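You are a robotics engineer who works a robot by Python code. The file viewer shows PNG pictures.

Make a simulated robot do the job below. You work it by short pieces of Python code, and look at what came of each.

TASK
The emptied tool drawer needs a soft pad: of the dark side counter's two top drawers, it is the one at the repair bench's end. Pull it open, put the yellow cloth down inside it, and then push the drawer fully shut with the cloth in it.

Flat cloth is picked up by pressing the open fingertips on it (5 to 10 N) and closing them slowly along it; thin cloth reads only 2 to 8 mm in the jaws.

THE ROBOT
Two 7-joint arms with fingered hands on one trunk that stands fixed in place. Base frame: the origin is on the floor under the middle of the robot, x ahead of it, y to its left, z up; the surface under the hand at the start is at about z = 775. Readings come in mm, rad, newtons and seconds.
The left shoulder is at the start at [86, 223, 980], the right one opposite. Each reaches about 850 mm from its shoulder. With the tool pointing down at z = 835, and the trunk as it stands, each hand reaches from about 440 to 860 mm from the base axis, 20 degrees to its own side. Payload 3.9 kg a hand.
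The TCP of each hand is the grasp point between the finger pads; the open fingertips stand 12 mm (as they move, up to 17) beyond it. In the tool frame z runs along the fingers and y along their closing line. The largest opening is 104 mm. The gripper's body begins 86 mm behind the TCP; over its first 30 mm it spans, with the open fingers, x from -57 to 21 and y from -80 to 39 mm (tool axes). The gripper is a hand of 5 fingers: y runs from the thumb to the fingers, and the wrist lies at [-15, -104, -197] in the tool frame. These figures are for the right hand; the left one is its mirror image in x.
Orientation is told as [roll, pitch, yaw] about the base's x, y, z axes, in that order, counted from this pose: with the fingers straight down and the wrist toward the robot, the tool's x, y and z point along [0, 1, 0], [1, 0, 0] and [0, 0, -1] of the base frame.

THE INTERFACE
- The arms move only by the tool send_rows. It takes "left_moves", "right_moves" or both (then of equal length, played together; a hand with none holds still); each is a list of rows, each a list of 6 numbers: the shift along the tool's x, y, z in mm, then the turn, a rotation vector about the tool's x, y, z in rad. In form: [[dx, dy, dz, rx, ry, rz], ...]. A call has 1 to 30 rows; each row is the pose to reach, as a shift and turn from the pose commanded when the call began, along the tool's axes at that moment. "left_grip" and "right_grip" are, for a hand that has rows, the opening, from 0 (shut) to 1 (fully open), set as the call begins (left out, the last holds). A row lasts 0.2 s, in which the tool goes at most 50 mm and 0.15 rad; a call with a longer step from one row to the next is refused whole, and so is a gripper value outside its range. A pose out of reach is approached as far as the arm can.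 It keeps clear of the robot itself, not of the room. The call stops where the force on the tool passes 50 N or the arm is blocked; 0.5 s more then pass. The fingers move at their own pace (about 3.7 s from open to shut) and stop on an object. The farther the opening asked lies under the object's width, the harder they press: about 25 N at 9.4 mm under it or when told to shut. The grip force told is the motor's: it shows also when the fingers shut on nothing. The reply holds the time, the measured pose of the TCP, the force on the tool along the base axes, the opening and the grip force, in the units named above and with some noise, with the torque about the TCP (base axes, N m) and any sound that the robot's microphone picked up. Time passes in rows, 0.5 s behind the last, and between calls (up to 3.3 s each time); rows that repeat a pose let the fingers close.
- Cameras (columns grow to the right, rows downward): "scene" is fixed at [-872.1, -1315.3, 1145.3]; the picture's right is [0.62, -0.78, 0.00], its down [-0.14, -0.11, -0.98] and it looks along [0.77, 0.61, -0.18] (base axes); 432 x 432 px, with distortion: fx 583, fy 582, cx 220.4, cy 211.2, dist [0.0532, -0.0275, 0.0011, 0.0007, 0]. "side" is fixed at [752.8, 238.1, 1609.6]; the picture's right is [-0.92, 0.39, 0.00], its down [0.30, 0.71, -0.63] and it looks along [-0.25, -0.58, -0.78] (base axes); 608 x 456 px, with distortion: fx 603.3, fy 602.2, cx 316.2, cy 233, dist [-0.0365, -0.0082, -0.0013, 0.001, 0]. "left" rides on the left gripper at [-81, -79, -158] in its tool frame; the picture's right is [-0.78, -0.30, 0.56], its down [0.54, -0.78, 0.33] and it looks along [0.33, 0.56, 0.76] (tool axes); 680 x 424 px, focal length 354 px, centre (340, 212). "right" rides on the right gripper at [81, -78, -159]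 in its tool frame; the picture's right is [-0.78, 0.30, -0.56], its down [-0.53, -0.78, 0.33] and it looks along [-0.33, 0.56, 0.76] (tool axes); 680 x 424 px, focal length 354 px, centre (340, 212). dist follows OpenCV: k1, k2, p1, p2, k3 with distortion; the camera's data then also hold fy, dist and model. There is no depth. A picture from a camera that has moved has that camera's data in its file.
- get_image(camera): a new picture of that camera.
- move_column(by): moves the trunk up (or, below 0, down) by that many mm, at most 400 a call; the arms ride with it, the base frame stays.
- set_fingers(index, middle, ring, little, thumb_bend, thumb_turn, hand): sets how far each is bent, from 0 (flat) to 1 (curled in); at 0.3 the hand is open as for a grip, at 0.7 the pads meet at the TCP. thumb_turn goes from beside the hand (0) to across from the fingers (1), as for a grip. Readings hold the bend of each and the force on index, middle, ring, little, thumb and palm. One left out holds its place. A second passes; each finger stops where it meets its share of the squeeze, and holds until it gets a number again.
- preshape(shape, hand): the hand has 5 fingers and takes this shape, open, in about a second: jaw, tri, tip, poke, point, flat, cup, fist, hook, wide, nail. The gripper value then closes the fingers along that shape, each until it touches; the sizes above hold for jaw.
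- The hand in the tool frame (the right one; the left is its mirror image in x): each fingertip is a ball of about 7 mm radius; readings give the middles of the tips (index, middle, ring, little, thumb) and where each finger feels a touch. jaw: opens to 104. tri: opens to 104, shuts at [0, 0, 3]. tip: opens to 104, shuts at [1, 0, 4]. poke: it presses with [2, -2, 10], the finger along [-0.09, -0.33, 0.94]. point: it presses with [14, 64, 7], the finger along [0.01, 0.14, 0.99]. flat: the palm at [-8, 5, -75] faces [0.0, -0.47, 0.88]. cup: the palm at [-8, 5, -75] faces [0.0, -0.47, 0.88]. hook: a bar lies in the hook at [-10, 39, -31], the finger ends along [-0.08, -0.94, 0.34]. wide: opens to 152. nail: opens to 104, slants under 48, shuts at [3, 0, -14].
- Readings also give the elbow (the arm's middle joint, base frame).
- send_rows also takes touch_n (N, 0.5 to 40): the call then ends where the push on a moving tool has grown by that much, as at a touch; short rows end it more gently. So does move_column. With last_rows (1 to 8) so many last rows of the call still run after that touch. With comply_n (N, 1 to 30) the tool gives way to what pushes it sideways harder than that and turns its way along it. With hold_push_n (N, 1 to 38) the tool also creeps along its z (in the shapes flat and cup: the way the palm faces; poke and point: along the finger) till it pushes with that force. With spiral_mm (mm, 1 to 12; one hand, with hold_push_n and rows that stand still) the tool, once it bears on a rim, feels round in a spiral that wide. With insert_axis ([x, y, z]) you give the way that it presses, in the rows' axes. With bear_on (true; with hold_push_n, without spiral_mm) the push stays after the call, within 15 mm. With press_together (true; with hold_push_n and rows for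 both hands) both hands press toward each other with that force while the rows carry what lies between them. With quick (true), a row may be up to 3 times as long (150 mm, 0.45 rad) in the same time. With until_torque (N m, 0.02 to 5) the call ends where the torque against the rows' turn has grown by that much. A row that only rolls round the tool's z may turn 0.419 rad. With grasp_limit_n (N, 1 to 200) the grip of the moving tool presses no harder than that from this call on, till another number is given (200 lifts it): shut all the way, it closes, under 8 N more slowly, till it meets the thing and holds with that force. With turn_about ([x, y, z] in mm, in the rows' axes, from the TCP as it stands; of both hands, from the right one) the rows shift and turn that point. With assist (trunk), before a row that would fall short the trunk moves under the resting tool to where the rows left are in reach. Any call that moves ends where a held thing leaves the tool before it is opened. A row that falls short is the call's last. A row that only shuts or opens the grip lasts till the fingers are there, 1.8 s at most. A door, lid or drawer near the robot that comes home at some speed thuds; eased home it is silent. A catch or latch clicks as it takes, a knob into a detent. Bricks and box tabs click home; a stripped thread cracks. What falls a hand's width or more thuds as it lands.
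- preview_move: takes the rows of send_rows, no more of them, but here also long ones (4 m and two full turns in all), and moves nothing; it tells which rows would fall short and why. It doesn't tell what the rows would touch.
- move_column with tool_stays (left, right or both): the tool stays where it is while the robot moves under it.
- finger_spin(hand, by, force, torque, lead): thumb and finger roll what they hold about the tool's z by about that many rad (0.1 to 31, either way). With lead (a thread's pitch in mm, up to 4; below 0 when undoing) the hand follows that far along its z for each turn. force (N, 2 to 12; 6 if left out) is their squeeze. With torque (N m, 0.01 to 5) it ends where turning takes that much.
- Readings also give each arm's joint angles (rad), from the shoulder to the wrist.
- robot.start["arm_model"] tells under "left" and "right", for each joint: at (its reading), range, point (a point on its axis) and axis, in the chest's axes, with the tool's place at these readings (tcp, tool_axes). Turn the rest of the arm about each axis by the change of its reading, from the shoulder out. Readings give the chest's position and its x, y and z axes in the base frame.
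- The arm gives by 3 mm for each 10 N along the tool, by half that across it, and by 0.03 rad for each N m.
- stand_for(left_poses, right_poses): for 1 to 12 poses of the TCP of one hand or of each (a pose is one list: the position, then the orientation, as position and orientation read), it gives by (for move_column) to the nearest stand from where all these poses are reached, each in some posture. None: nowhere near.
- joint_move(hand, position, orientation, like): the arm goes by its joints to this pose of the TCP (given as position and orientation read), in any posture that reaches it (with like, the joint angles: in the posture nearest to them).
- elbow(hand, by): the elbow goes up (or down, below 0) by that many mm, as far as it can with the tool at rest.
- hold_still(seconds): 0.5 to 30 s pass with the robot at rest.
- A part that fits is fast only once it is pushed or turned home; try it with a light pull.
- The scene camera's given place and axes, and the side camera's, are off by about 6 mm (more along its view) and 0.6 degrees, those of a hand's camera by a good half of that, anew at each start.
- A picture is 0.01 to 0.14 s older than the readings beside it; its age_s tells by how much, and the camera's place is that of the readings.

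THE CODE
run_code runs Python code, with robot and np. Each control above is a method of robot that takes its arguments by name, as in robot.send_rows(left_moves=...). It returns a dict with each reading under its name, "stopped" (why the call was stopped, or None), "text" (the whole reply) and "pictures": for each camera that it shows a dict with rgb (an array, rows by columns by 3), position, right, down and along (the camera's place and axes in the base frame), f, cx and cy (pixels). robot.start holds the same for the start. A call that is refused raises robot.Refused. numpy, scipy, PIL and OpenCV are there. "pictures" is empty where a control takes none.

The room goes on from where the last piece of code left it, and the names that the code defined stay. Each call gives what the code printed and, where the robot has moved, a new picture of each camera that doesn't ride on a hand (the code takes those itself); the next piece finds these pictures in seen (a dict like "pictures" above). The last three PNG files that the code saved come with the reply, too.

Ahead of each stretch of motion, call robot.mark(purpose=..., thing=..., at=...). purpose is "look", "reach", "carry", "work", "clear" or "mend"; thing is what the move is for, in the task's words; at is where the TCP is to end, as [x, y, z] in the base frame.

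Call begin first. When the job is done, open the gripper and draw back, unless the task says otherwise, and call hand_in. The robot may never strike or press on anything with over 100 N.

Request:
begin()

```text
The code runs in /workdir/runs/start0.
time_s: 0.0
left_position: [475.1, -18.8, 938.0]
left_orientation: [0.002, 0.001, 0.002]
left_contact_force: [0.2, 0.4, 0.4]
left_ft_torque: [-0.01, 0.0, -0.02]
left_finger_gap: 103.9
left_gripper_force: 0.0
left_shape: jaw
left_bend: [0.3, 0.3, 0.3, 0.3, 0.3, 0.97]
left_finger forces: [0.0, 0.0, 0.0, 0.1, 0.0, 0.0]
left_fingertips: [[-6.0, 57.6, 3.4], [10.9, 59.2, 3.4], [27.2, 59.1, 0.0], [42.8, 57.6, -18.2], [-0.1, -59.2, 2.0]]
left_joint angles: [1.922, 0.208, -1.127, 1.923, 1.112, -2.012, 1.487]
left_elbow: [407.2, 275.6, 1013.6]
right_position: [406.5, -451.7, 943.0]
right_orientation: [0.002, 0.002, 0.001]
right_contact_force: [-0.3, 0.3, 0.2]
right_ft_torque: [-0.02, -0.05, -0.04]
right_finger_gap: 103.5
right_gripper_force: 0.0
right_shape: jaw
right_bend: [0.3, 0.3, 0.3, 0.3, 0.3, 0.97]
right_finger forces: [0.0, 0.1, 0.1, 0.0, 0.0, 0.0]
right_fingertips: [[6.8, 58.6, 3.6], [-10.6, 59.1, 4.7], [-28.2, 59.0, 0.0], [-42.7, 56.6, -19.2], [-0.4, -58.3, 2.3]]
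right_joint angles: [0.215, 1.386, 0.806, 2.049, -1.653, 1.721, -2.798]
right_elbow: [97.4, -549.0, 932.1]
trunk travel left (down, up): [-115.0, 276.0]
chest position: [48.7, -2.7, 991.0]
chest axes: [[0.9633, 0.001, -0.2685], [-0.0004, 1.0, 0.0021], [0.2685, -0.0019, 0.9633]]
at 0 s; pictures: scene, side
```

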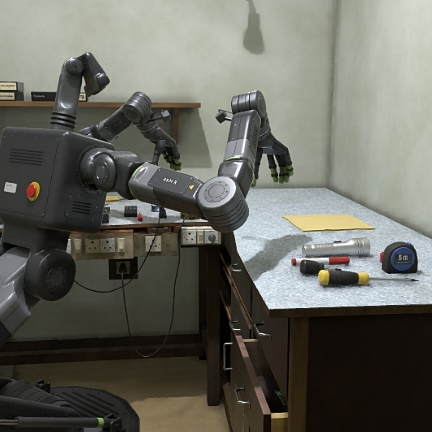

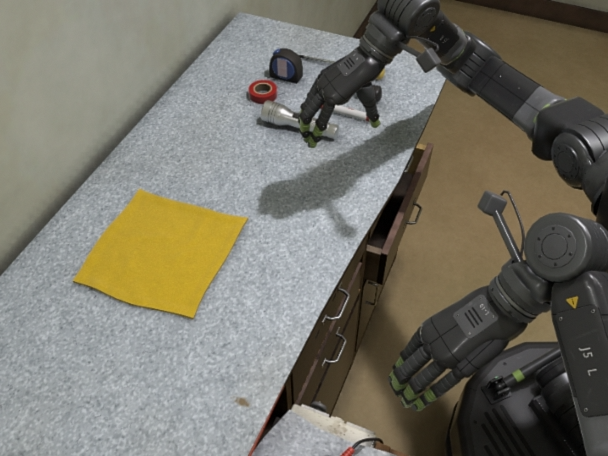

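```python
from PIL import Image
import cv2, json
print(robot.start.keys())
print(robot.start['arm_model'])
P={}
for c in ['scene','side','left','right']:
    r=robot.get_image(camera=c)
    P[c]=r['pictures'][c]
    print(c,{k:v for k,v in P[c].items() if k!='rgb'})
def save(img,name,s=2):
    Image.fromarray(cv2.resize(np.asarray(img).astype(np.uint8),None,fx=s,fy=s,interpolation=cv2.INTER_CUBIC)).save(name)
save(P['scene']['rgb'],'scene.png',3)
save(P['left']['rgb'],'left.png',2)
save(P['right']['rgb'],'right.png',2)
```

```text
dict_keys(['stopped', 'text', 'time_s', 'left_position', 'left_orientation', 'left_contact_force', 'left_ft_torque', 'left_finger_gap', 'left_gripper_force', 'left_shape', 'left_bend', 'left_finger forces', 'left_fingertips', 'left_joint angles', 'left_elbow', 'right_position', 'right_orientation', 'right_contact_force', 'right_ft_torque', 'right_finger_gap', 'right_gripper_force', 'right_shape', 'right_bend', 'right_finger forces', 'right_fingertips', 'right_joint angles', 'right_elbow', 'trunk travel left (down, up)', 'chest position', 'chest axes', 'pictures', 'arm_model'])
{'left': {'at': [1.92196, 0.20769, -1.12801, 1.92405, 1.11125, -2.01167, 1.4865], 'range': [[-1.15192, 2.96706], [-0.40143, 2.56563], [-2.56563, 2.56563], [0.03491, 2.51327], [-2.86234, 2.86234], [-2.00713, 2.00713], [-3.00197, 3.00197]], 'point': [[38.1, 155.6, -0.1], [38.2, 225.1, -0.2], [128.4, 245.4, 33.0], [339.5, 275.1, 119.9], [328.5, 185.7, 160.7], [268.3, 0.7, 227.0], [312.0, 0.5, 193.6]], 'axis': [[-0.0006, -1.0, 0.002], [-0.3458, 0.0021, 0.9383], [-0.9182, -0.2064, -0.338], [0.3952, -0.4212, -0.8164], [0.293, 0.9001, -0.3225], [-0.605, -0.0866, -0.7915], [-0.7946, 0.0022, 0.6071]], 'slides': [False, False, False, False, False, False, False], 'tcp': [422.0, -14.9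, 65.2], 'tool_axes': [[0.0002, 1.0, -0.0033], [0.9631, 0.0007, 0.2692], [0.2692, -0.0033, -0.9631]]}, 'right': {'at': [0.2145, 1.38527, 0.80617, 2.04937, -1.65352, 1.72037, -2.79846], 'range': [[-1.15192, 2.96706], [-0.40143, 2.56563], [-2.56563, 2.56563], [0.03491, 2.51327], [-2.86234, 2.86234], [-2.00713, 2.00713], [-3.00197, 3.00197]], 'point': [[37.9, -151.5, 0.6], [37.9, -221.0, 0.7], [41.7, -317.6, -16.8], [61.2, -545.7, -40.8], [109.9, -531.9, 44.0], [201.8, -462.9, 214.5], [245.5, -463.0, 181.1]], 'axis': [[-0.0006, -1.0, 0.002], [-0.9767, 0.0001, -0.2147], [0.0391, -0.9832, -0.1782], [-0.851, -0.1262, 0.5098], [0.447, 0.3358, 0.8292], [-0.2046, 0.9407, -0.2707], [0.7945, -0.0019, -0.6072]], 'slides': [False, False, False, False, False, False, False], 'tcp': [355.5, -448.4, 52.6], 'tool_axes': [[-0.0003, 1.0, -0.0036], [0.9631, 0.0012, 0.2691], [0.2691, -0.0033, -0.9631]]}}
scene {'position': array([ -872.1, -1315.3,  1145.3]), 'right': array([ 0.622, -0.783,  0.   ]), 'down': array([-0.1418, -0.1127, -0.9835]), 'along': array([ 0.7701,  0.6117, -0.1811]), 'f': 583.0, 'cx': 220.4, 'cy': 211.2, 'fy': 582.0, 'dist': array([ 0.0532, -0.0275,  0.0011,  0.0007,  0.    ]), 'model': 'radial', 'age_s': 0.044}
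side {'position': array([ 752.8,  238.1, 1609.6]), 'right': array([-0.9212,  0.389 ,  0.    ]), 'down': array([ 0.3019,  0.7149, -0.6306]), 'along': array([-0.2453, -0.581 , -0.7761]), 'f': 603.3, 'cx': 316.2, 'cy': 233.0, 'fy': 602.2, 'dist': array([-0.0365, -0.0082, -0.0013,  0.001 ,  0.    ]), 'model': 'radial', 'age_s': 0.034}
left {'position': array([ 398.1,  -99.3, 1095.1]), 'right': array([-0.2953, -0.7758, -0.5575]), 'down': array([-0.7778,  0.5341, -0.3313]), 'along': array([ 0.5548,  0.3358, -0.7612]), 'f': 354.5, 'cx': 340.0, 'cy': 212.0, 'age_s': 0.033}
right {'position': array([ 328.3, -370.7, 1100.6]), 'right': array([ 0.2992, -0.7754,  0.5561]), 'down': array([-0.7762, -0.5367, -0.3308]), 'along': array([ 0.5549, -0.3326, -0.7625]), 'f': 354.5, 'cx': 340.0, 'cy': 212.0, 'age_s': 0.035}
at 0 s; pictures: scene.png, left.png, right.png
```

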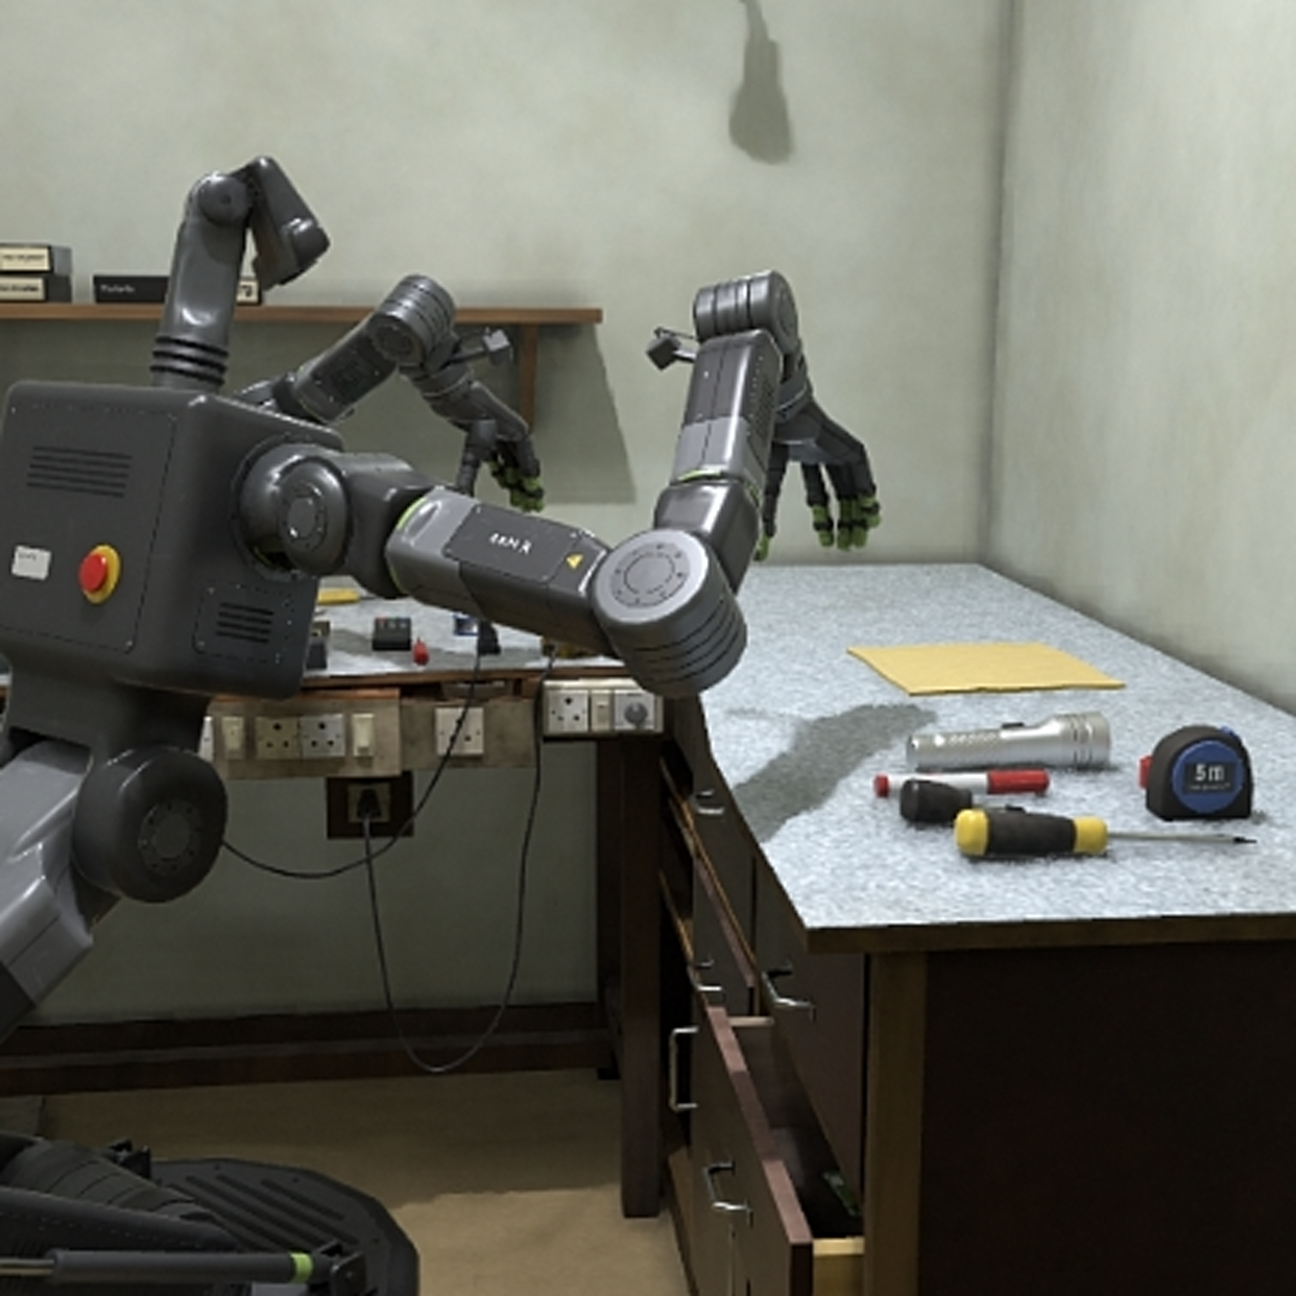

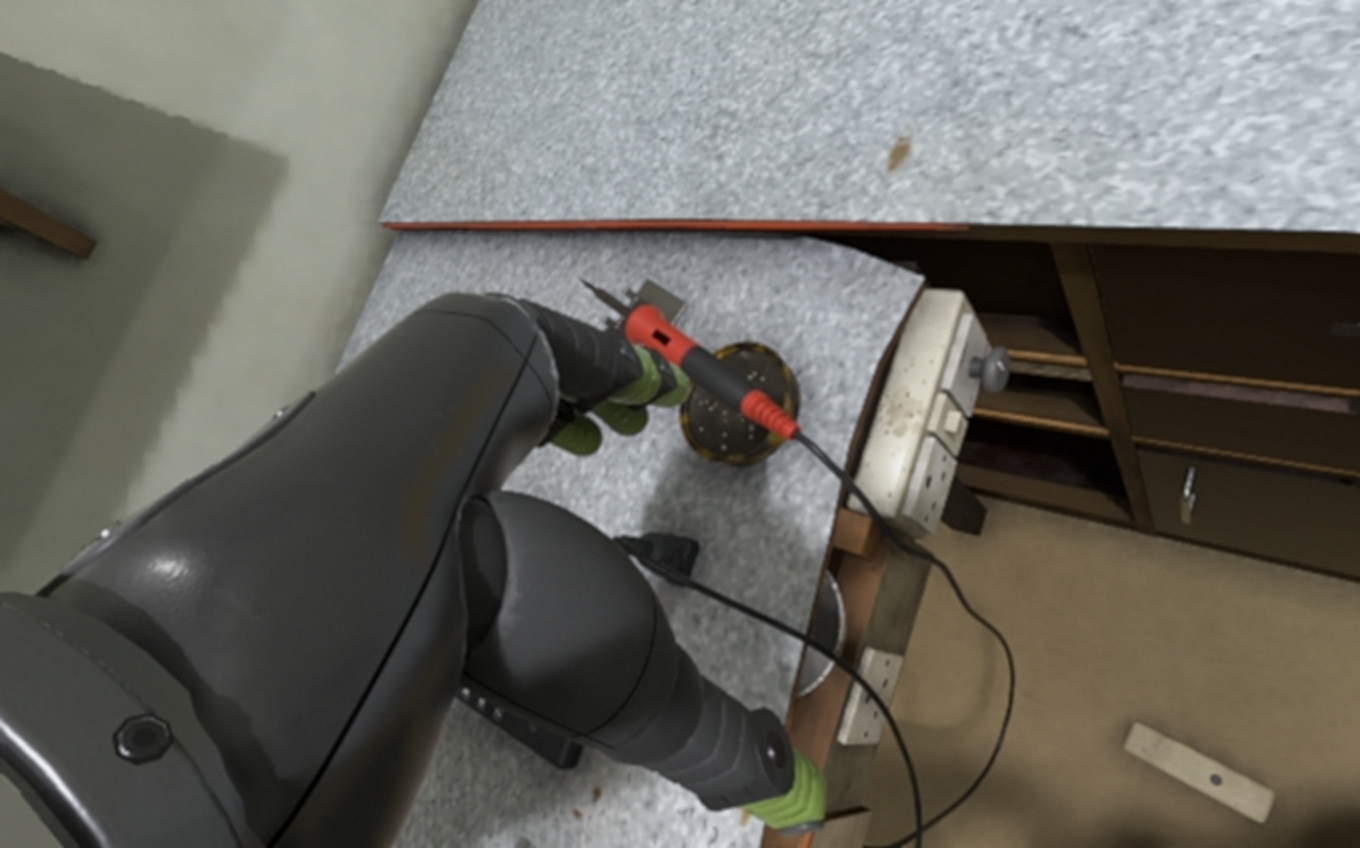

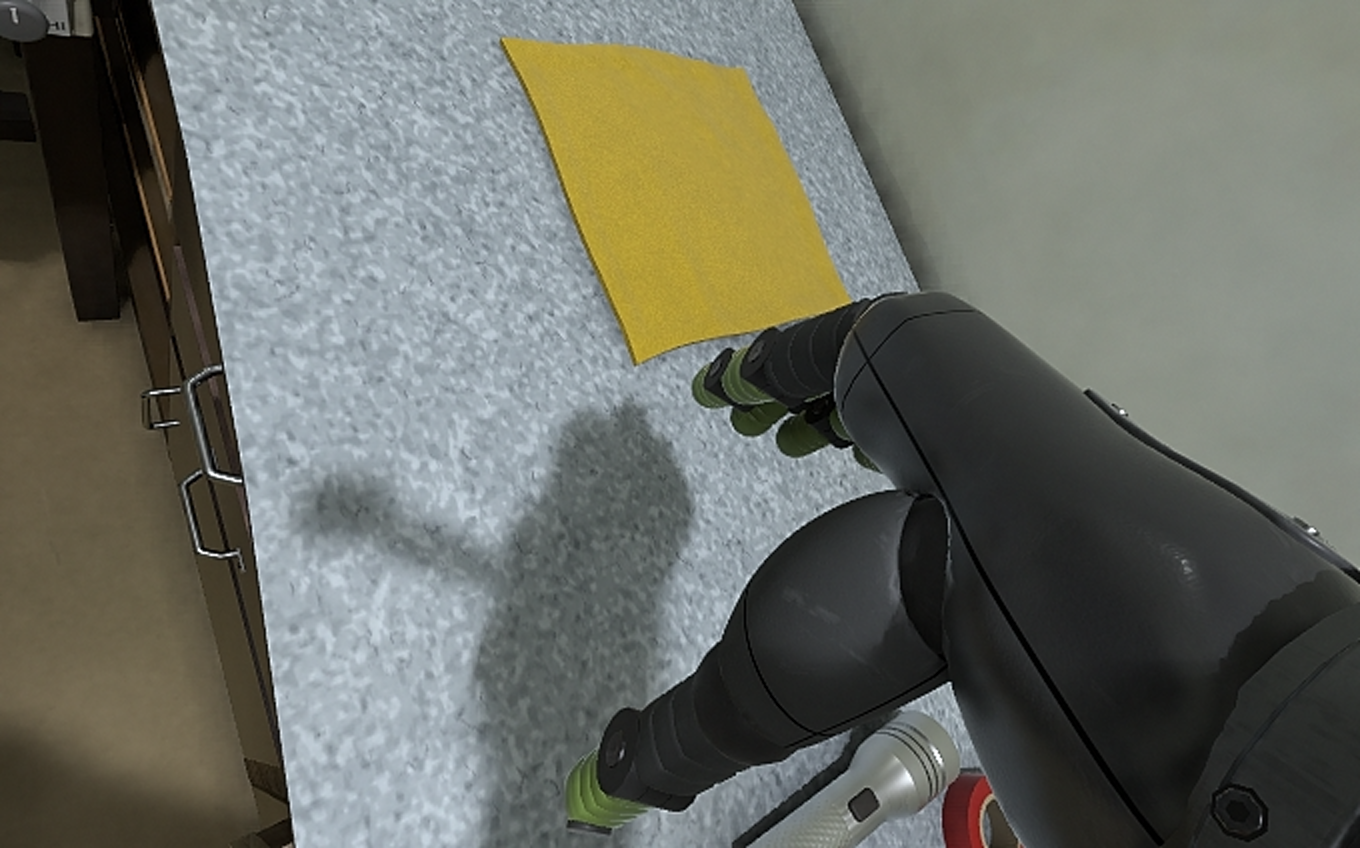

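```python
def ray(p,u,v):
    K=np.array([[p['f'],0,p['cx']],[0,p.get('fy',p['f']),p['cy']],[0,0,1.]])
    d=np.array(p.get('dist',np.zeros(5)),float)
    xy=cv2.undistortPoints(np.array([[[u,v]]],float),K,d)[0,0]
    r=xy[0]*p['right']+xy[1]*p['down']+p['along']
    return np.array(p['position'],float),r/np.linalg.norm(r)
def onz(p,u,v,z):
    o,r=ray(p,u,v); return o+r*(z-o[2])/r[2]
def proj(p,X):
    X=np.atleast_2d(np.array(X,float))-p['position']
    c=np.stack([X@p['right'],X@p['down'],X@p['along']],1)
    K=np.array([[p['f'],0,p['cx']],[0,p.get('fy',p['f']),p['cy']],[0,0,1.]])
    d=np.array(p.get('dist',np.zeros(5)),float)
    uv,_=cv2.projectPoints(c,np.zeros(3),np.zeros(3),K,d)
    return uv[:,0]
def tri(obs):
    A=np.zeros((3,3));b=np.zeros(3);rs=[]
    for p,u,v in obs:
        o,r=ray(p,u,v);M=np.eye(3)-np.outer(r,r);A+=M;b+=M@o;rs.append((o,M))
    X=np.linalg.solve(A,b)
    return X,[round(float(np.linalg.norm(M@(X-o))),1) for o,M in rs]
def crop(p,x0,y0,x1,y1,s,name,gain=1.0,gamma=1.0,grid=10):
    im=np.asarray(p['rgb'])[y0:y1,x0:x1].astype(float)
    im=np.clip(255*(im*gain/255)**gamma,0,255).astype(np.uint8)
    im=cv2.resize(im,None,fx=s,fy=s,interpolation=cv2.INTER_CUBIC)
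    im=np.ascontiguousarray(im)
    if grid:
        for x in range((x0//grid+1)*grid,x1,grid):
            X=int((x-x0+.5)*s); cv2.line(im,(X,0),(X,8),(255,255,0),1); cv2.putText(im,str(x),(X-12,20),0,0.4,(255,255,0),1)
        for y in range((y0//grid+1)*grid,y1,grid):
            Y=int((y-y0+.5)*s); cv2.line(im,(0,Y),(8,Y),(255,255,0),1); cv2.putText(im,str(y),(10,Y+4),0,0.4,(255,255,0),1)
    Image.fromarray(im).save(name)
np.set_printoptions(precision=3,suppress=True)
crop(P['side'],240,230,420,456,6,'a.png',gamma=0.6)
crop(P['scene'],190,220,310,432,6,'b.png',gamma=0.6)
crop(P['right'],0,0,180,424,3,'c.png',gamma=0.6,grid=20)
```

```text
at 0 s; pictures: a.png, b.png, c.png
```

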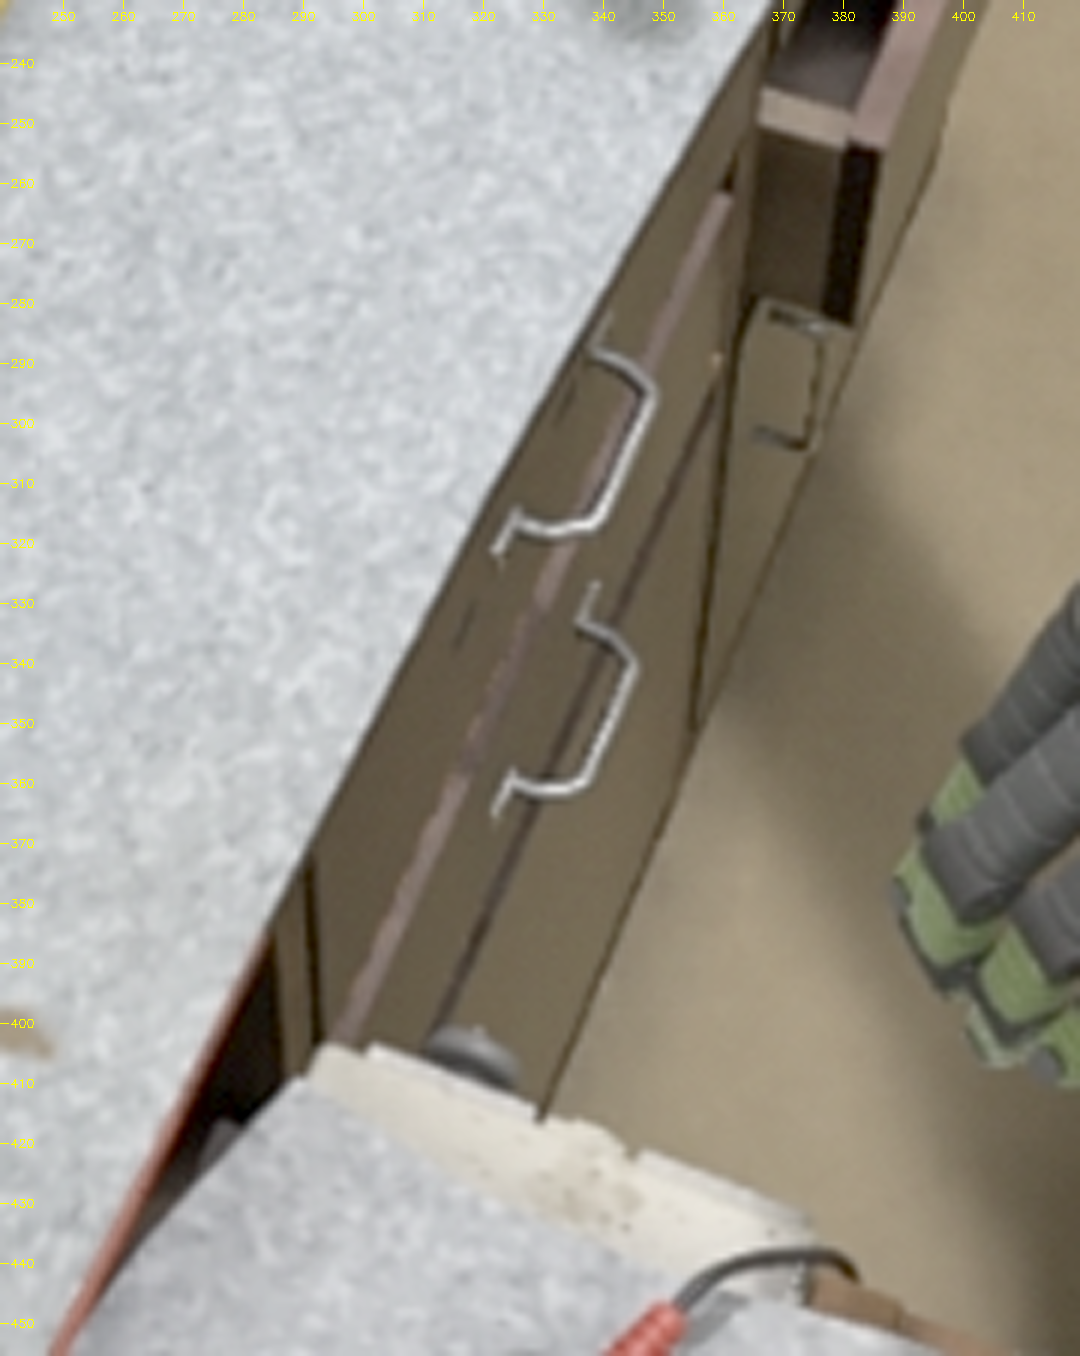

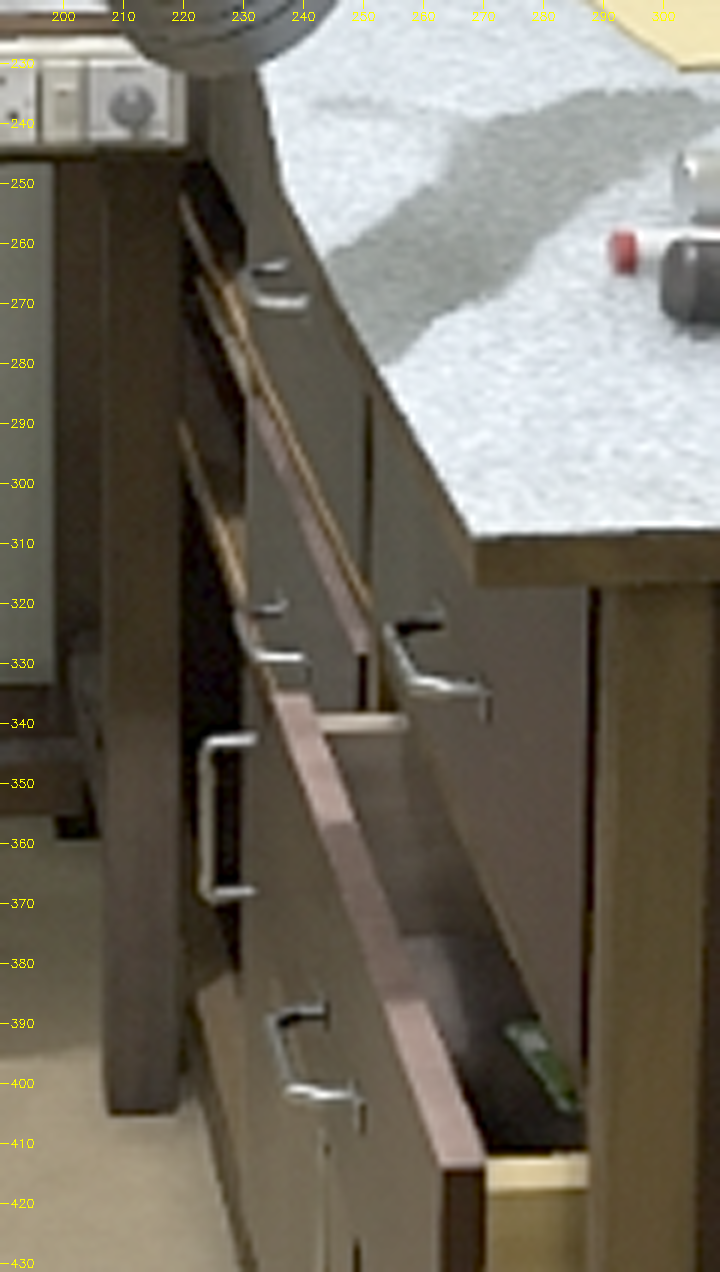

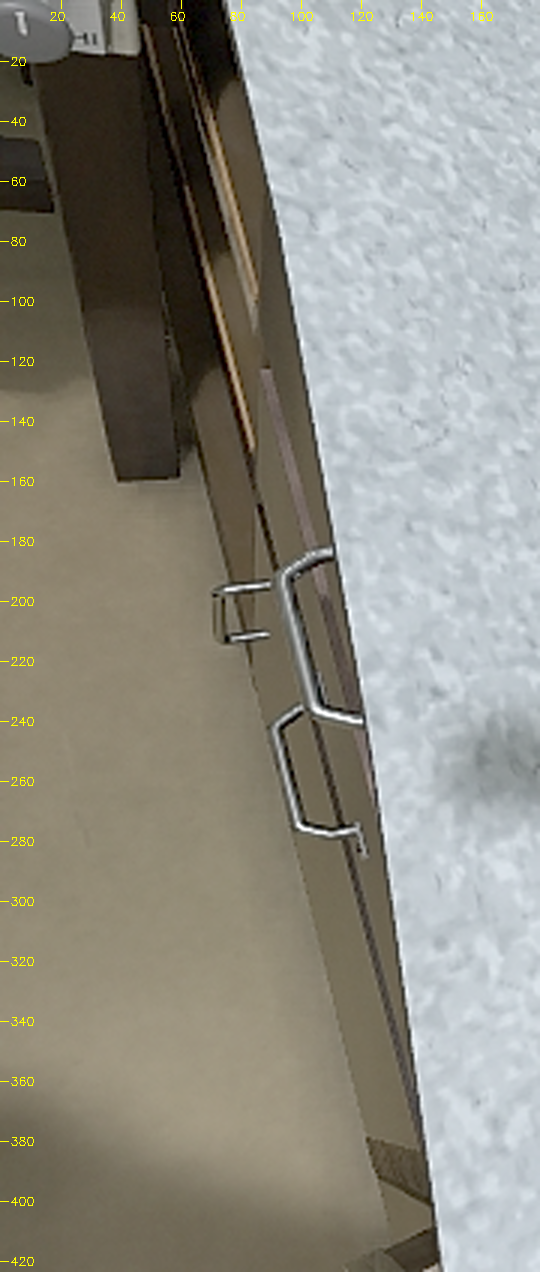

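```python
S,Sc,R,L=P['side'],P['scene'],P['right'],P['left']
print('bar bench end',tri([(S,338.5,316.5),(R,93,191),(Sc,229.5,264.5)]),tri([(S,338.5,316.5),(R,93,191)]))
print('bar other end',tri([(S,348,295),(R,104,236.5),(Sc,232,269.5)]),tri([(S,348,295),(R,104,236.5)]))
print('foot b',tri([(S,325,316.5),(Sc,237,263.5)]))
print('foot o',tri([(S,337.5,287.5),(Sc,240.5,270)]))
print('bar2 bench end',tri([(S,336,360.5),(R,91,242),(Sc,229,321.5)]))
print('bar2 other end',tri([(S,345,340),(R,98.5,275.5),(Sc,232,329)]))
print('foot2 o',tri([(S,336,333),(R,118.5,276),(Sc,240,329)]))
# cloth
for n,a,b,c in [('nearL',(194,318),(251,19),(282.5,216)),('nearR',(247,218),(318,182),(303.5,231)),('farL',(74,281),(373,35),(346,214))]:
    print(n,tri([(S,*a),(R,*b),(Sc,*c)]))
print('farR',tri([(S,139,190),(Sc,375,228)]))
for u,v in [(194,318),(247,218),(74,281),(139,190)]: print(onz(S,u,v,777))
print('edge')
for u,v in [(249,455),(285,385),(320,315),(367,230),(446,80),(238,13)]: print(onz(S,u,v,775))
for u,v in [(76,0),(111,183),(146,420)]: print('R',onz(R,u,v,775))
for u,v in [(485,113),(679,116),(190,111)]: print('L',onz(L,u,v,775))
print(onz(Sc,268,309,775))
crop(P['left'],400,80,680,330,4,'a.png',gamma=0.6,grid=20)
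crop(P['side'],0,0,608,456,2,'b.png',gamma=0.8,grid=40)
```

```text
bar bench end (array([ 486.186, -275.035,  661.905]), [5.9, 5.8, 4.5]) (array([ 486.922, -277.743,  651.832]), [3.5, 3.5])
bar other end (array([ 449.479, -312.179,  660.86 ]), [6.6, 6.5, 4.6]) (array([ 449.634, -315.687,  648.21 ]), [3.8, 3.8])
foot b (array([ 514.369, -281.334,  664.267]), [1.9, 1.9])
foot o (array([ 466.982, -330.381,  663.427]), [2.5, 2.5])
bar2 bench end (array([ 481.964, -278.909,  481.449]), [8.4, 8.3, 6.1])
bar2 other end (array([ 445.16 , -316.44 ,  478.942]), [7.6, 7.4, 4.3])
foot2 o (array([ 456.135, -338.439,  480.884]), [7.7, 7.6, 4.6])
nearL (array([ 736.54 , -299.873,  777.87 ]), [1.7, 3.3, 3.0])
nearR (array([ 587.344, -469.304,  775.748]), [4.2, 4.8, 3.8])
farL (array([ 903.315, -447.681,  778.783]), [2.5, 4.2, 3.3])
farR (array([ 758.279, -611.23 ,  778.445]), [0.1, 0.1])
[ 738.066 -299.487  777.   ]
[ 591.762 -466.464  777.   ]
[ 905.627 -447.446  777.   ]
[ 758.263 -612.628  777.   ]
edge
[728.252 -58.613 775.   ]
[ 644.919 -136.565  775.   ]
[ 549.557 -227.661  775.   ]
[ 402.566 -357.7    775.   ]
[  46.454 -682.878  775.   ]
[  391.279 -1131.878   775.   ]
R [ 593.179 -182.484  775.   ]
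R [ 454.748 -307.583  775.   ]
R [ 311.705 -428.327  775.   ]
L [ 630.57  -145.949  775.   ]
L [ 526.459 -245.642  775.   ]
L [1067.66   280.956  775.   ]
[ -19.025 -749.021  775.   ]
at 0 s; pictures: a.png, b.png
```

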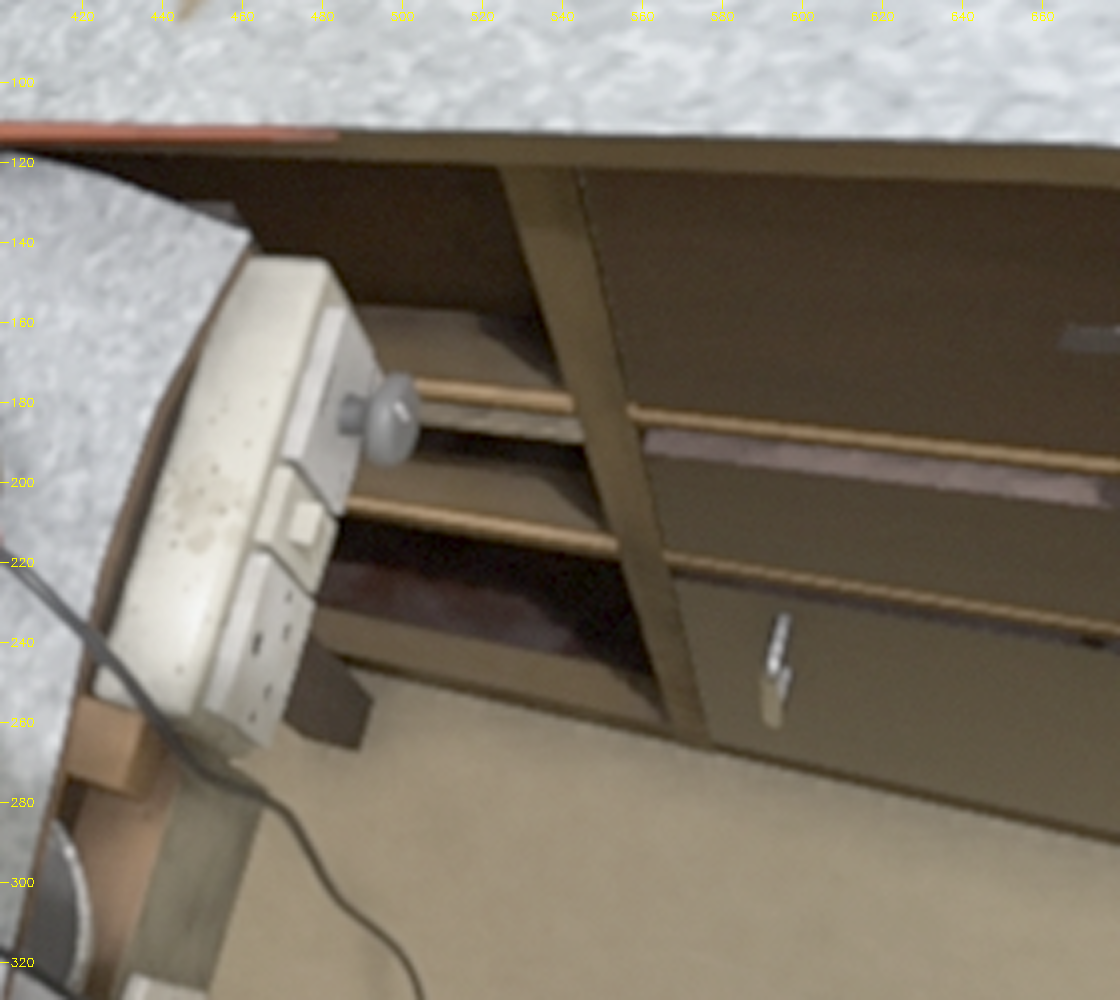

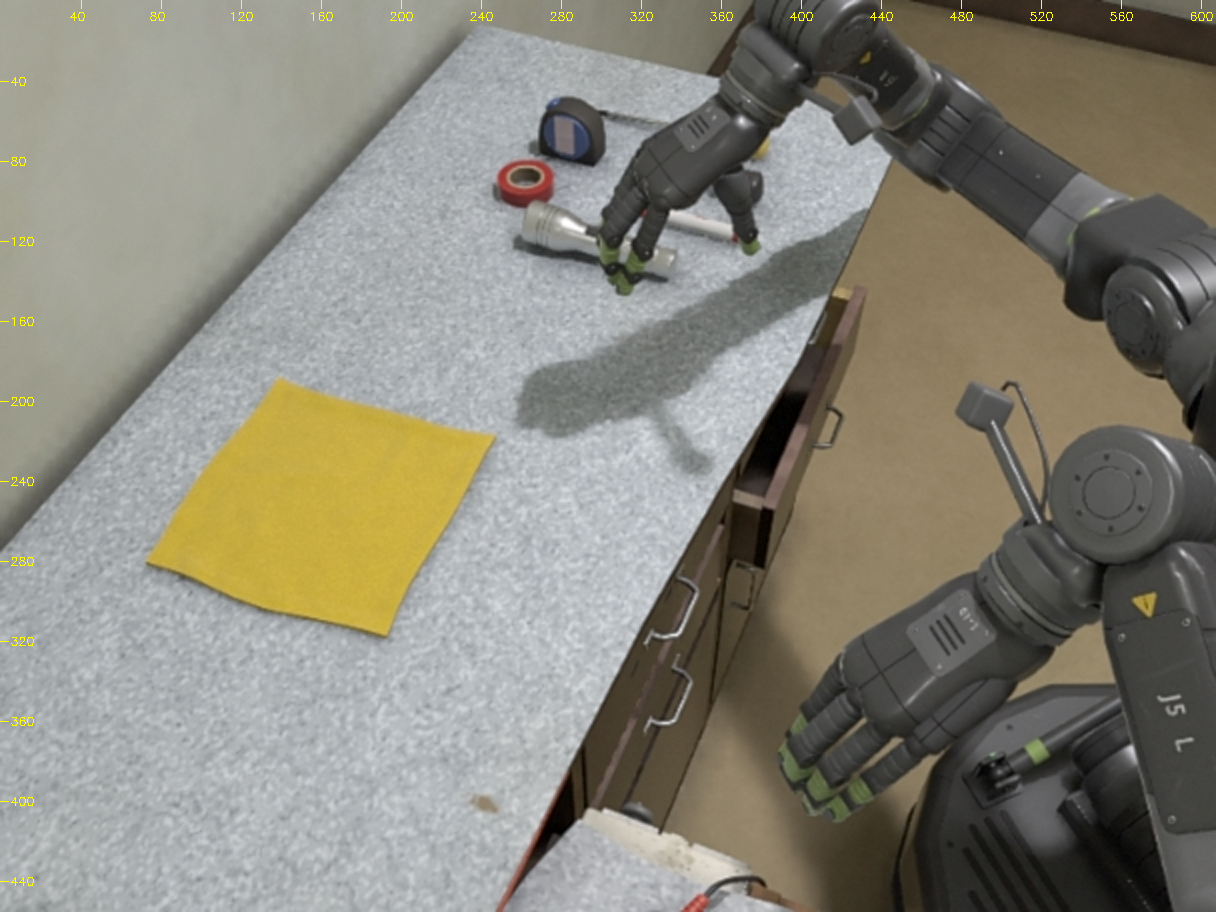

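```python
from scipy.spatial.transform import Rotation as Rot, Slerp
R0=np.array([[0,1,0],[1,0,0],[0,0,-1.]]).T
def Rm(rpy): return Rot.from_euler('xyz',rpy).as_matrix()@R0
def rpy(Rt): return Rot.from_matrix(Rt@R0.T).as_euler('xyz')
th=np.radians(42.7)
U=np.array([np.cos(th),np.sin(th),0]);N=np.array([-np.sin(th),np.cos(th),0]);Z=np.array([0,0,1.])
def C(u,n,z): return u*U+n*N+z*Z
def toC(X): X=np.array(X,float); return np.array([X@U,X@N,X[2]])
st=robot.start
cmd={h:(np.array(st[h+'_position'],float),Rm(st[h+'_orientation'])) for h in ['left','right']}
def rows_of(h,poses,base=None):
    p0,Ra=base if base is not None else cmd[h]
    return [[float(x) for x in np.r_[Ra.T@(p-p0),Rot.from_matrix(Ra.T@Rb).as_rotvec()]] for p,Rb in poses]
for n_,X in [('bar b',(486,-275,662)),('bar o',(449.5,-312,661)),('foot b',(514,-281,664)),('foot o',(467,-330,663)),('c1',(737,-300,777)),('c2',(589,-468,777)),('c3',(904,-447,777)),('c4',(758,-612,777))]: print(n_,toC(X))
# bench knob and box
X,e=tri([(S,318,406),(L,497,184),(Sc,211,237),(R,10,10)]);print('knob',X,toC(X),e)
X,e=tri([(S,293,403.5),(L,480.5,144.5)]);print('box corner',X,toC(X),e)
X,e=tri([(S,374,433),(L,447,258)]);print('box corner2',X,toC(X),e)
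def onn(p,u,v,n):
    o,r=ray(p,u,v); return o+r*(n-o@N)/(r@N)
print('drawer front: ',toC(onn(L,544,122,-560)),toC(onn(L,557,181,-560)),toC(onn(S,291,372,-560)),toC(onn(S,361,260,-560)))
for nm,uv in [('torch tail',(337,131)),('torch head',(268,112)),('marker',(370,118)),('blk',(377,93)),('tape',(287,68))]: print(nm,onz(S,*uv,795),toC(onz(S,*uv,795)))
yaw=th-np.pi/2
for t in [10,20,30,40]:
    Rg=Rm([0,-np.radians(90-t),yaw])
    poses=[(C(145,-440,720),Rg),(C(145,-533,661),Rg)]+[(C(145,-533+d,661),Rg) for d in (100,200,250,280,310,340)]
    r=robot.preview_move(left_moves=rows_of('left',poses))
    print(t,r['text'])
print(r.keys())
```

```text
bar b [ 170.675 -531.687  662.   ]
bar o [ 118.758 -534.126  661.   ]
foot b [ 187.183 -555.085  664.   ]
foot o [ 119.412 -559.222  663.   ]
c1 [ 338.184 -720.278  777.   ]
c2 [ 115.486 -743.376  777.   ]
c3 [ 361.225 -941.563  777.   ]
c4 [ 142.032 -963.813  777.   ]
knob [ 593.841 -115.928  704.21 ] [ 357.805 -487.916  704.21 ] [6.8, 4.0, 6.2, 3.9]
box corner [ 637.577 -128.754  718.834] [ 381.249 -527.002  718.834] [0.7, 0.7]
box corner2 [540.889 -35.055 718.76 ] [ 373.735 -392.572  718.76 ] [2.5, 2.5]
drawer front:  [ 323.59 -560.    718.99] [ 324.156 -560.     561.1  ] [ 321.583 -560.     687.992] [  -5.696 -560.     598.761]
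torch tail [ 353.315 -600.203  795.   ] [-147.377 -680.702  795.   ]
torch head [ 461.363 -710.345  795.   ] [-142.665 -834.921  795.   ]
marker [ 274.204 -610.433  795.   ] [-212.455 -634.57   795.   ]
blk [ 224.036 -678.557  795.   ] [-295.523 -650.614  795.   ]
tape [ 369.922 -837.452  795.   ] [-296.066 -866.322  795.   ]
10 every row is in reach
left fingertips at the last pose, as now bent (base frame): [[241.0, -56.0, 719.0], [254.0, -46.0, 720.0], [264.0, -31.0, 721.0], [262.0, -7.0, 722.0], [231.0, -37.0, 604.0]]
20 every row is in reach
left fingertips at the last pose, as now bent (base frame): [[247.0, -63.0, 716.0], [261.0, -53.0, 716.0], [271.0, -39.0, 719.0], [269.0, -15.0, 722.0], [224.0, -30.0, 606.0]]
30 every row is in reach
left fingertips at the last pose, as now bent (base frame): [[253.0, -70.0, 711.0], [267.0, -60.0, 711.0], [277.0, -46.0, 714.0], [276.0, -22.0, 721.0], [218.0, -23.0, 610.0]]
40 every row is in reach
left fingertips at the last pose, as now bent (base frame): [[259.0, -76.0, 705.0], [272.0, -65.0, 705.0], [283.0, -52.0, 708.0], [283.0, -30.0, 718.0], [212.0, -16.0, 616.0]]
dict_keys(['stopped', 'text', 'every row is in reach', 'left fingertips at the last pose, as now bent (base frame)', 'pictures'])
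at 0 s; pictures: scene, side
```

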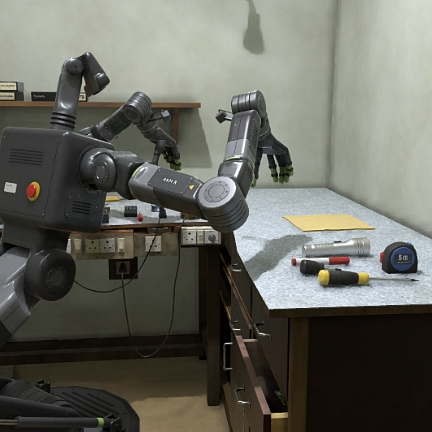

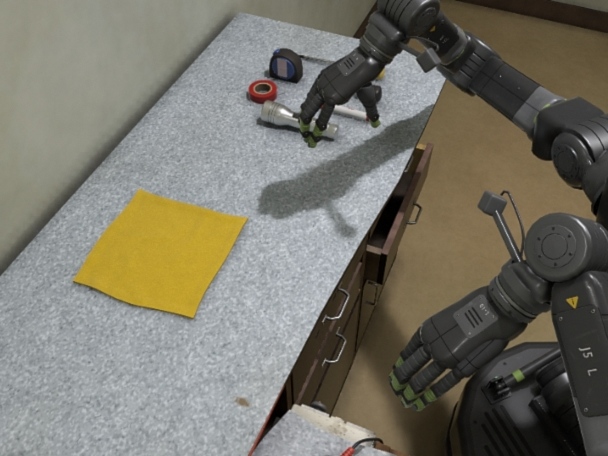

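```python
AM=robot.start['arm_model']
def chest(r): return np.array(r['chest position'],float),np.array(r['chest axes'],float).T
def fk(h,q,ch):
    m=AM[h];Rr=np.eye(3);t=np.zeros(3);pts=[];axs=[]
    for i in range(7):
        p=np.array(m['point'][i]);a=np.array(m['axis'][i]);a=a/np.linalg.norm(a)
        pts.append(Rr@p+t);axs.append(Rr@a)
        Ri=Rot.from_rotvec(a*(q[i]-m['at'][i])).as_matrix()
        t=t+Rr@(p-Ri@p);Rr=Rr@Ri
    tcp=Rr@np.array(m['tcp'])+t;Rt=Rr@np.array(m['tool_axes']).T
    cp,cR=ch
    return cp+cR@tcp,cR@Rt,np.array(pts)@cR.T+cp,np.array(axs)@cR.T
ch0=chest(st)
for h in ['left','right']:
    p,Rt,pts,axs=fk(h,st[h+'_joint angles'],ch0);print(p,rpy(Rt));print(pts)
def ik(h,q,p,Rt,ch,it=60):
    q=np.array(q,float);rg=np.array(AM[h]['range'])
    for k in range(it):
        p1,R1,pts,axs=fk(h,q,ch)
        e=np.r_[(p-p1)/1000,0.3*Rot.from_matrix(Rt@R1.T).as_rotvec()]
        if np.linalg.norm(e)<2e-4:break
        J=np.vstack([np.cross(axs,(p1-pts)/1000).T,0.3*axs.T])
        free=np.ones(7,bool)
        for _ in range(3):
            Jf=J*free
            dq=Jf.T@np.linalg.solve(Jf@Jf.T+1e-4*np.eye(6),e)
            bad=((q+dq>rg[:,1]-.01)&(dq>0))|((q+dq<rg[:,0]+.01)&(dq<0))
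            if not bad.any():break
            free&=~bad
        q=q+dq*min(1,0.2/max(1e-9,np.abs(dq).max()))
    return q,np.linalg.norm(e)
def interp(poses,n):
    out=[]
    for (a,Ra),(b,Rb) in zip(poses[:-1],poses[1:]):
        s=Slerp([0,1],Rot.from_matrix([Ra,Rb]))
        for k in range(1,n+1): out.append((a+(b-a)*k/n,s(k/n).as_matrix()))
    return out
def sim(h,q,poses,ch,n=10,show=5):
    for i,(p,Rt) in enumerate(interp(poses,n)):
        q,e=ik(h,q,p,Rt,ch)
        if (i+1)%show==0:
            _,_,pts,_=fk(h,q,ch)
            print('tcp',toC(p).round(),'elb',toC(pts[3]).round(),'wr',toC(pts[5]).round(),'q',q.round(2),'e%.4f'%e)
    return q
for t in [20,30]:
    Rg=Rm([0,-np.radians(90-t),yaw])
    print(t)
    sim('left',st['left_joint angles'],[cmd['left'],(C(145,-440,680),Rg),(C(145,-533,661),Rg),(C(145,-400,661),Rg),(C(145,-250,661),Rg)],ch0)
X,e=tri([(S,288,409),(L,461.5,138)]);print('bench corner',X,toC(X),e)
print([toC(onz(L,*uv,X[2])).round() for uv in [(425,235),(400,330),(382,415)]])
crop(P['scene'],0,170,240,330,5,'a.png',gamma=0.7,grid=20)
```

```text
[472.894 -17.153 940.753] [-0.002  0.     0.003]
[[  85.313  152.938  981.001]
 [  85.354  222.439  981.023]
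 [ 181.143  242.795  988.832]
 [ 407.803  272.621 1015.951]
 [ 408.31   183.182 1058.125]
 [ 368.426   -1.956 1137.993]
 [ 401.515   -2.047 1094.056]]
[ 405.361 -450.859  945.485] [-0.001 -0.     0.001]
[[  85.431 -154.163  981.084]
 [  85.485 -223.663  981.034]
 [  84.499 -320.24   963.023]
 [  96.956 -548.294  934.359]
 [ 166.615 -534.588 1003.013]
 [ 300.868 -465.78  1142.731]
 [ 333.975 -465.785 1098.808]]
20
tcp [ 241. -388.  809.] elb [470. -89. 920.] wr [ 187. -195.  908.] q [ 1.66  0.15 -1.72  2.24  0.07 -1.64  1.76] e0.0000
tcp [ 145. -440.  680.] elb [ 391. -117.  817.] wr [ 160. -219.  649.] q [ 1.35 -0.09 -2.27  1.6  -1.04 -1.44  2.2 ] e0.0001
tcp [ 145. -486.  670.] elb [ 368. -132.  816.] wr [ 160. -265.  640.] q [ 1.34 -0.17 -2.25  1.41 -1.02 -1.35  2.3 ] e0.0000
tcp [ 145. -533.  661.] elb [ 338. -147.  812.] wr [ 160. -312.  630.] q [ 1.31 -0.27 -2.23  1.17 -1.02 -1.25  2.41] e0.0000
tcp [ 145. -466.  661.] elb [ 373. -124.  809.] wr [ 160. -245.  630.] q [ 1.32 -0.14 -2.27  1.45 -1.05 -1.39  2.28] e0.0000
tcp [ 145. -400.  661.] elb [ 397. -101.  803.] wr [ 160. -179.  630.] q [ 1.31 -0.04 -2.34  1.66 -1.11 -1.52  2.18] e0.0000
tcp [ 145. -325.  661.] elb [414. -73. 793.] wr [ 160. -104.  630.] q [ 1.28  0.05 -2.44  1.85 -1.22 -1.65  2.08] e0.0000
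tcp [ 145. -250.  661.] elb [426. -35. 775.] wr [160. -29. 630.] q [ 1.2   0.16 -2.54  1.98 -1.39 -1.74  1.98] e0.0000
30
tcp [ 241. -388.  809.] elb [471. -89. 924.] wr [ 190. -204.  925.] q [ 1.67  0.16 -1.65  2.23  0.2  -1.62  1.69] e0.0001
tcp [ 145. -440.  680.] elb [ 408. -109.  826.] wr [ 160. -217.  688.] q [ 1.38 -0.03 -2.18  1.73 -0.87 -1.31  2.06] e0.0001
tcp [ 145. -486.  670.] elb [ 387. -126.  826.] wr [ 160. -263.  679.] q [ 1.37 -0.11 -2.15  1.54 -0.86 -1.21  2.14] e0.0002
tcp [ 145. -533.  661.] elb [ 360. -143.  824.] wr [ 160. -310.  669.] q [ 1.36 -0.21 -2.13  1.32 -0.86 -1.11  2.23] e0.0000
tcp [ 145. -466.  661.] elb [ 392. -117.  819.] wr [ 160. -243.  669.] q [ 1.35 -0.08 -2.17  1.59 -0.89 -1.25  2.13] e0.0000
tcp [ 145. -400.  661.] elb [414. -91. 811.] wr [ 160. -177.  669.] q [ 1.33  0.02 -2.24  1.8  -0.95 -1.38  2.05] e0.0000
tcp [ 145. -325.  661.] elb [431. -60. 799.] wr [ 160. -102.  669.] q [ 1.29  0.12 -2.35  1.99 -1.07 -1.52  1.97] e0.0000
tcp [ 145. -250.  661.] elb [440. -28. 785.] wr [160. -27. 669.] q [ 1.24  0.21 -2.48  2.12 -1.23 -1.64  1.9 ] e0.0000
bench corner [ 649.602 -116.327  734.558] [ 398.513 -526.024  734.558] [0.1, 0.1]
[array([ 400., -405.,  735.]), array([ 389., -300.,  735.]), array([ 377., -218.,  735.])]
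at 0 s; pictures: a.png
```

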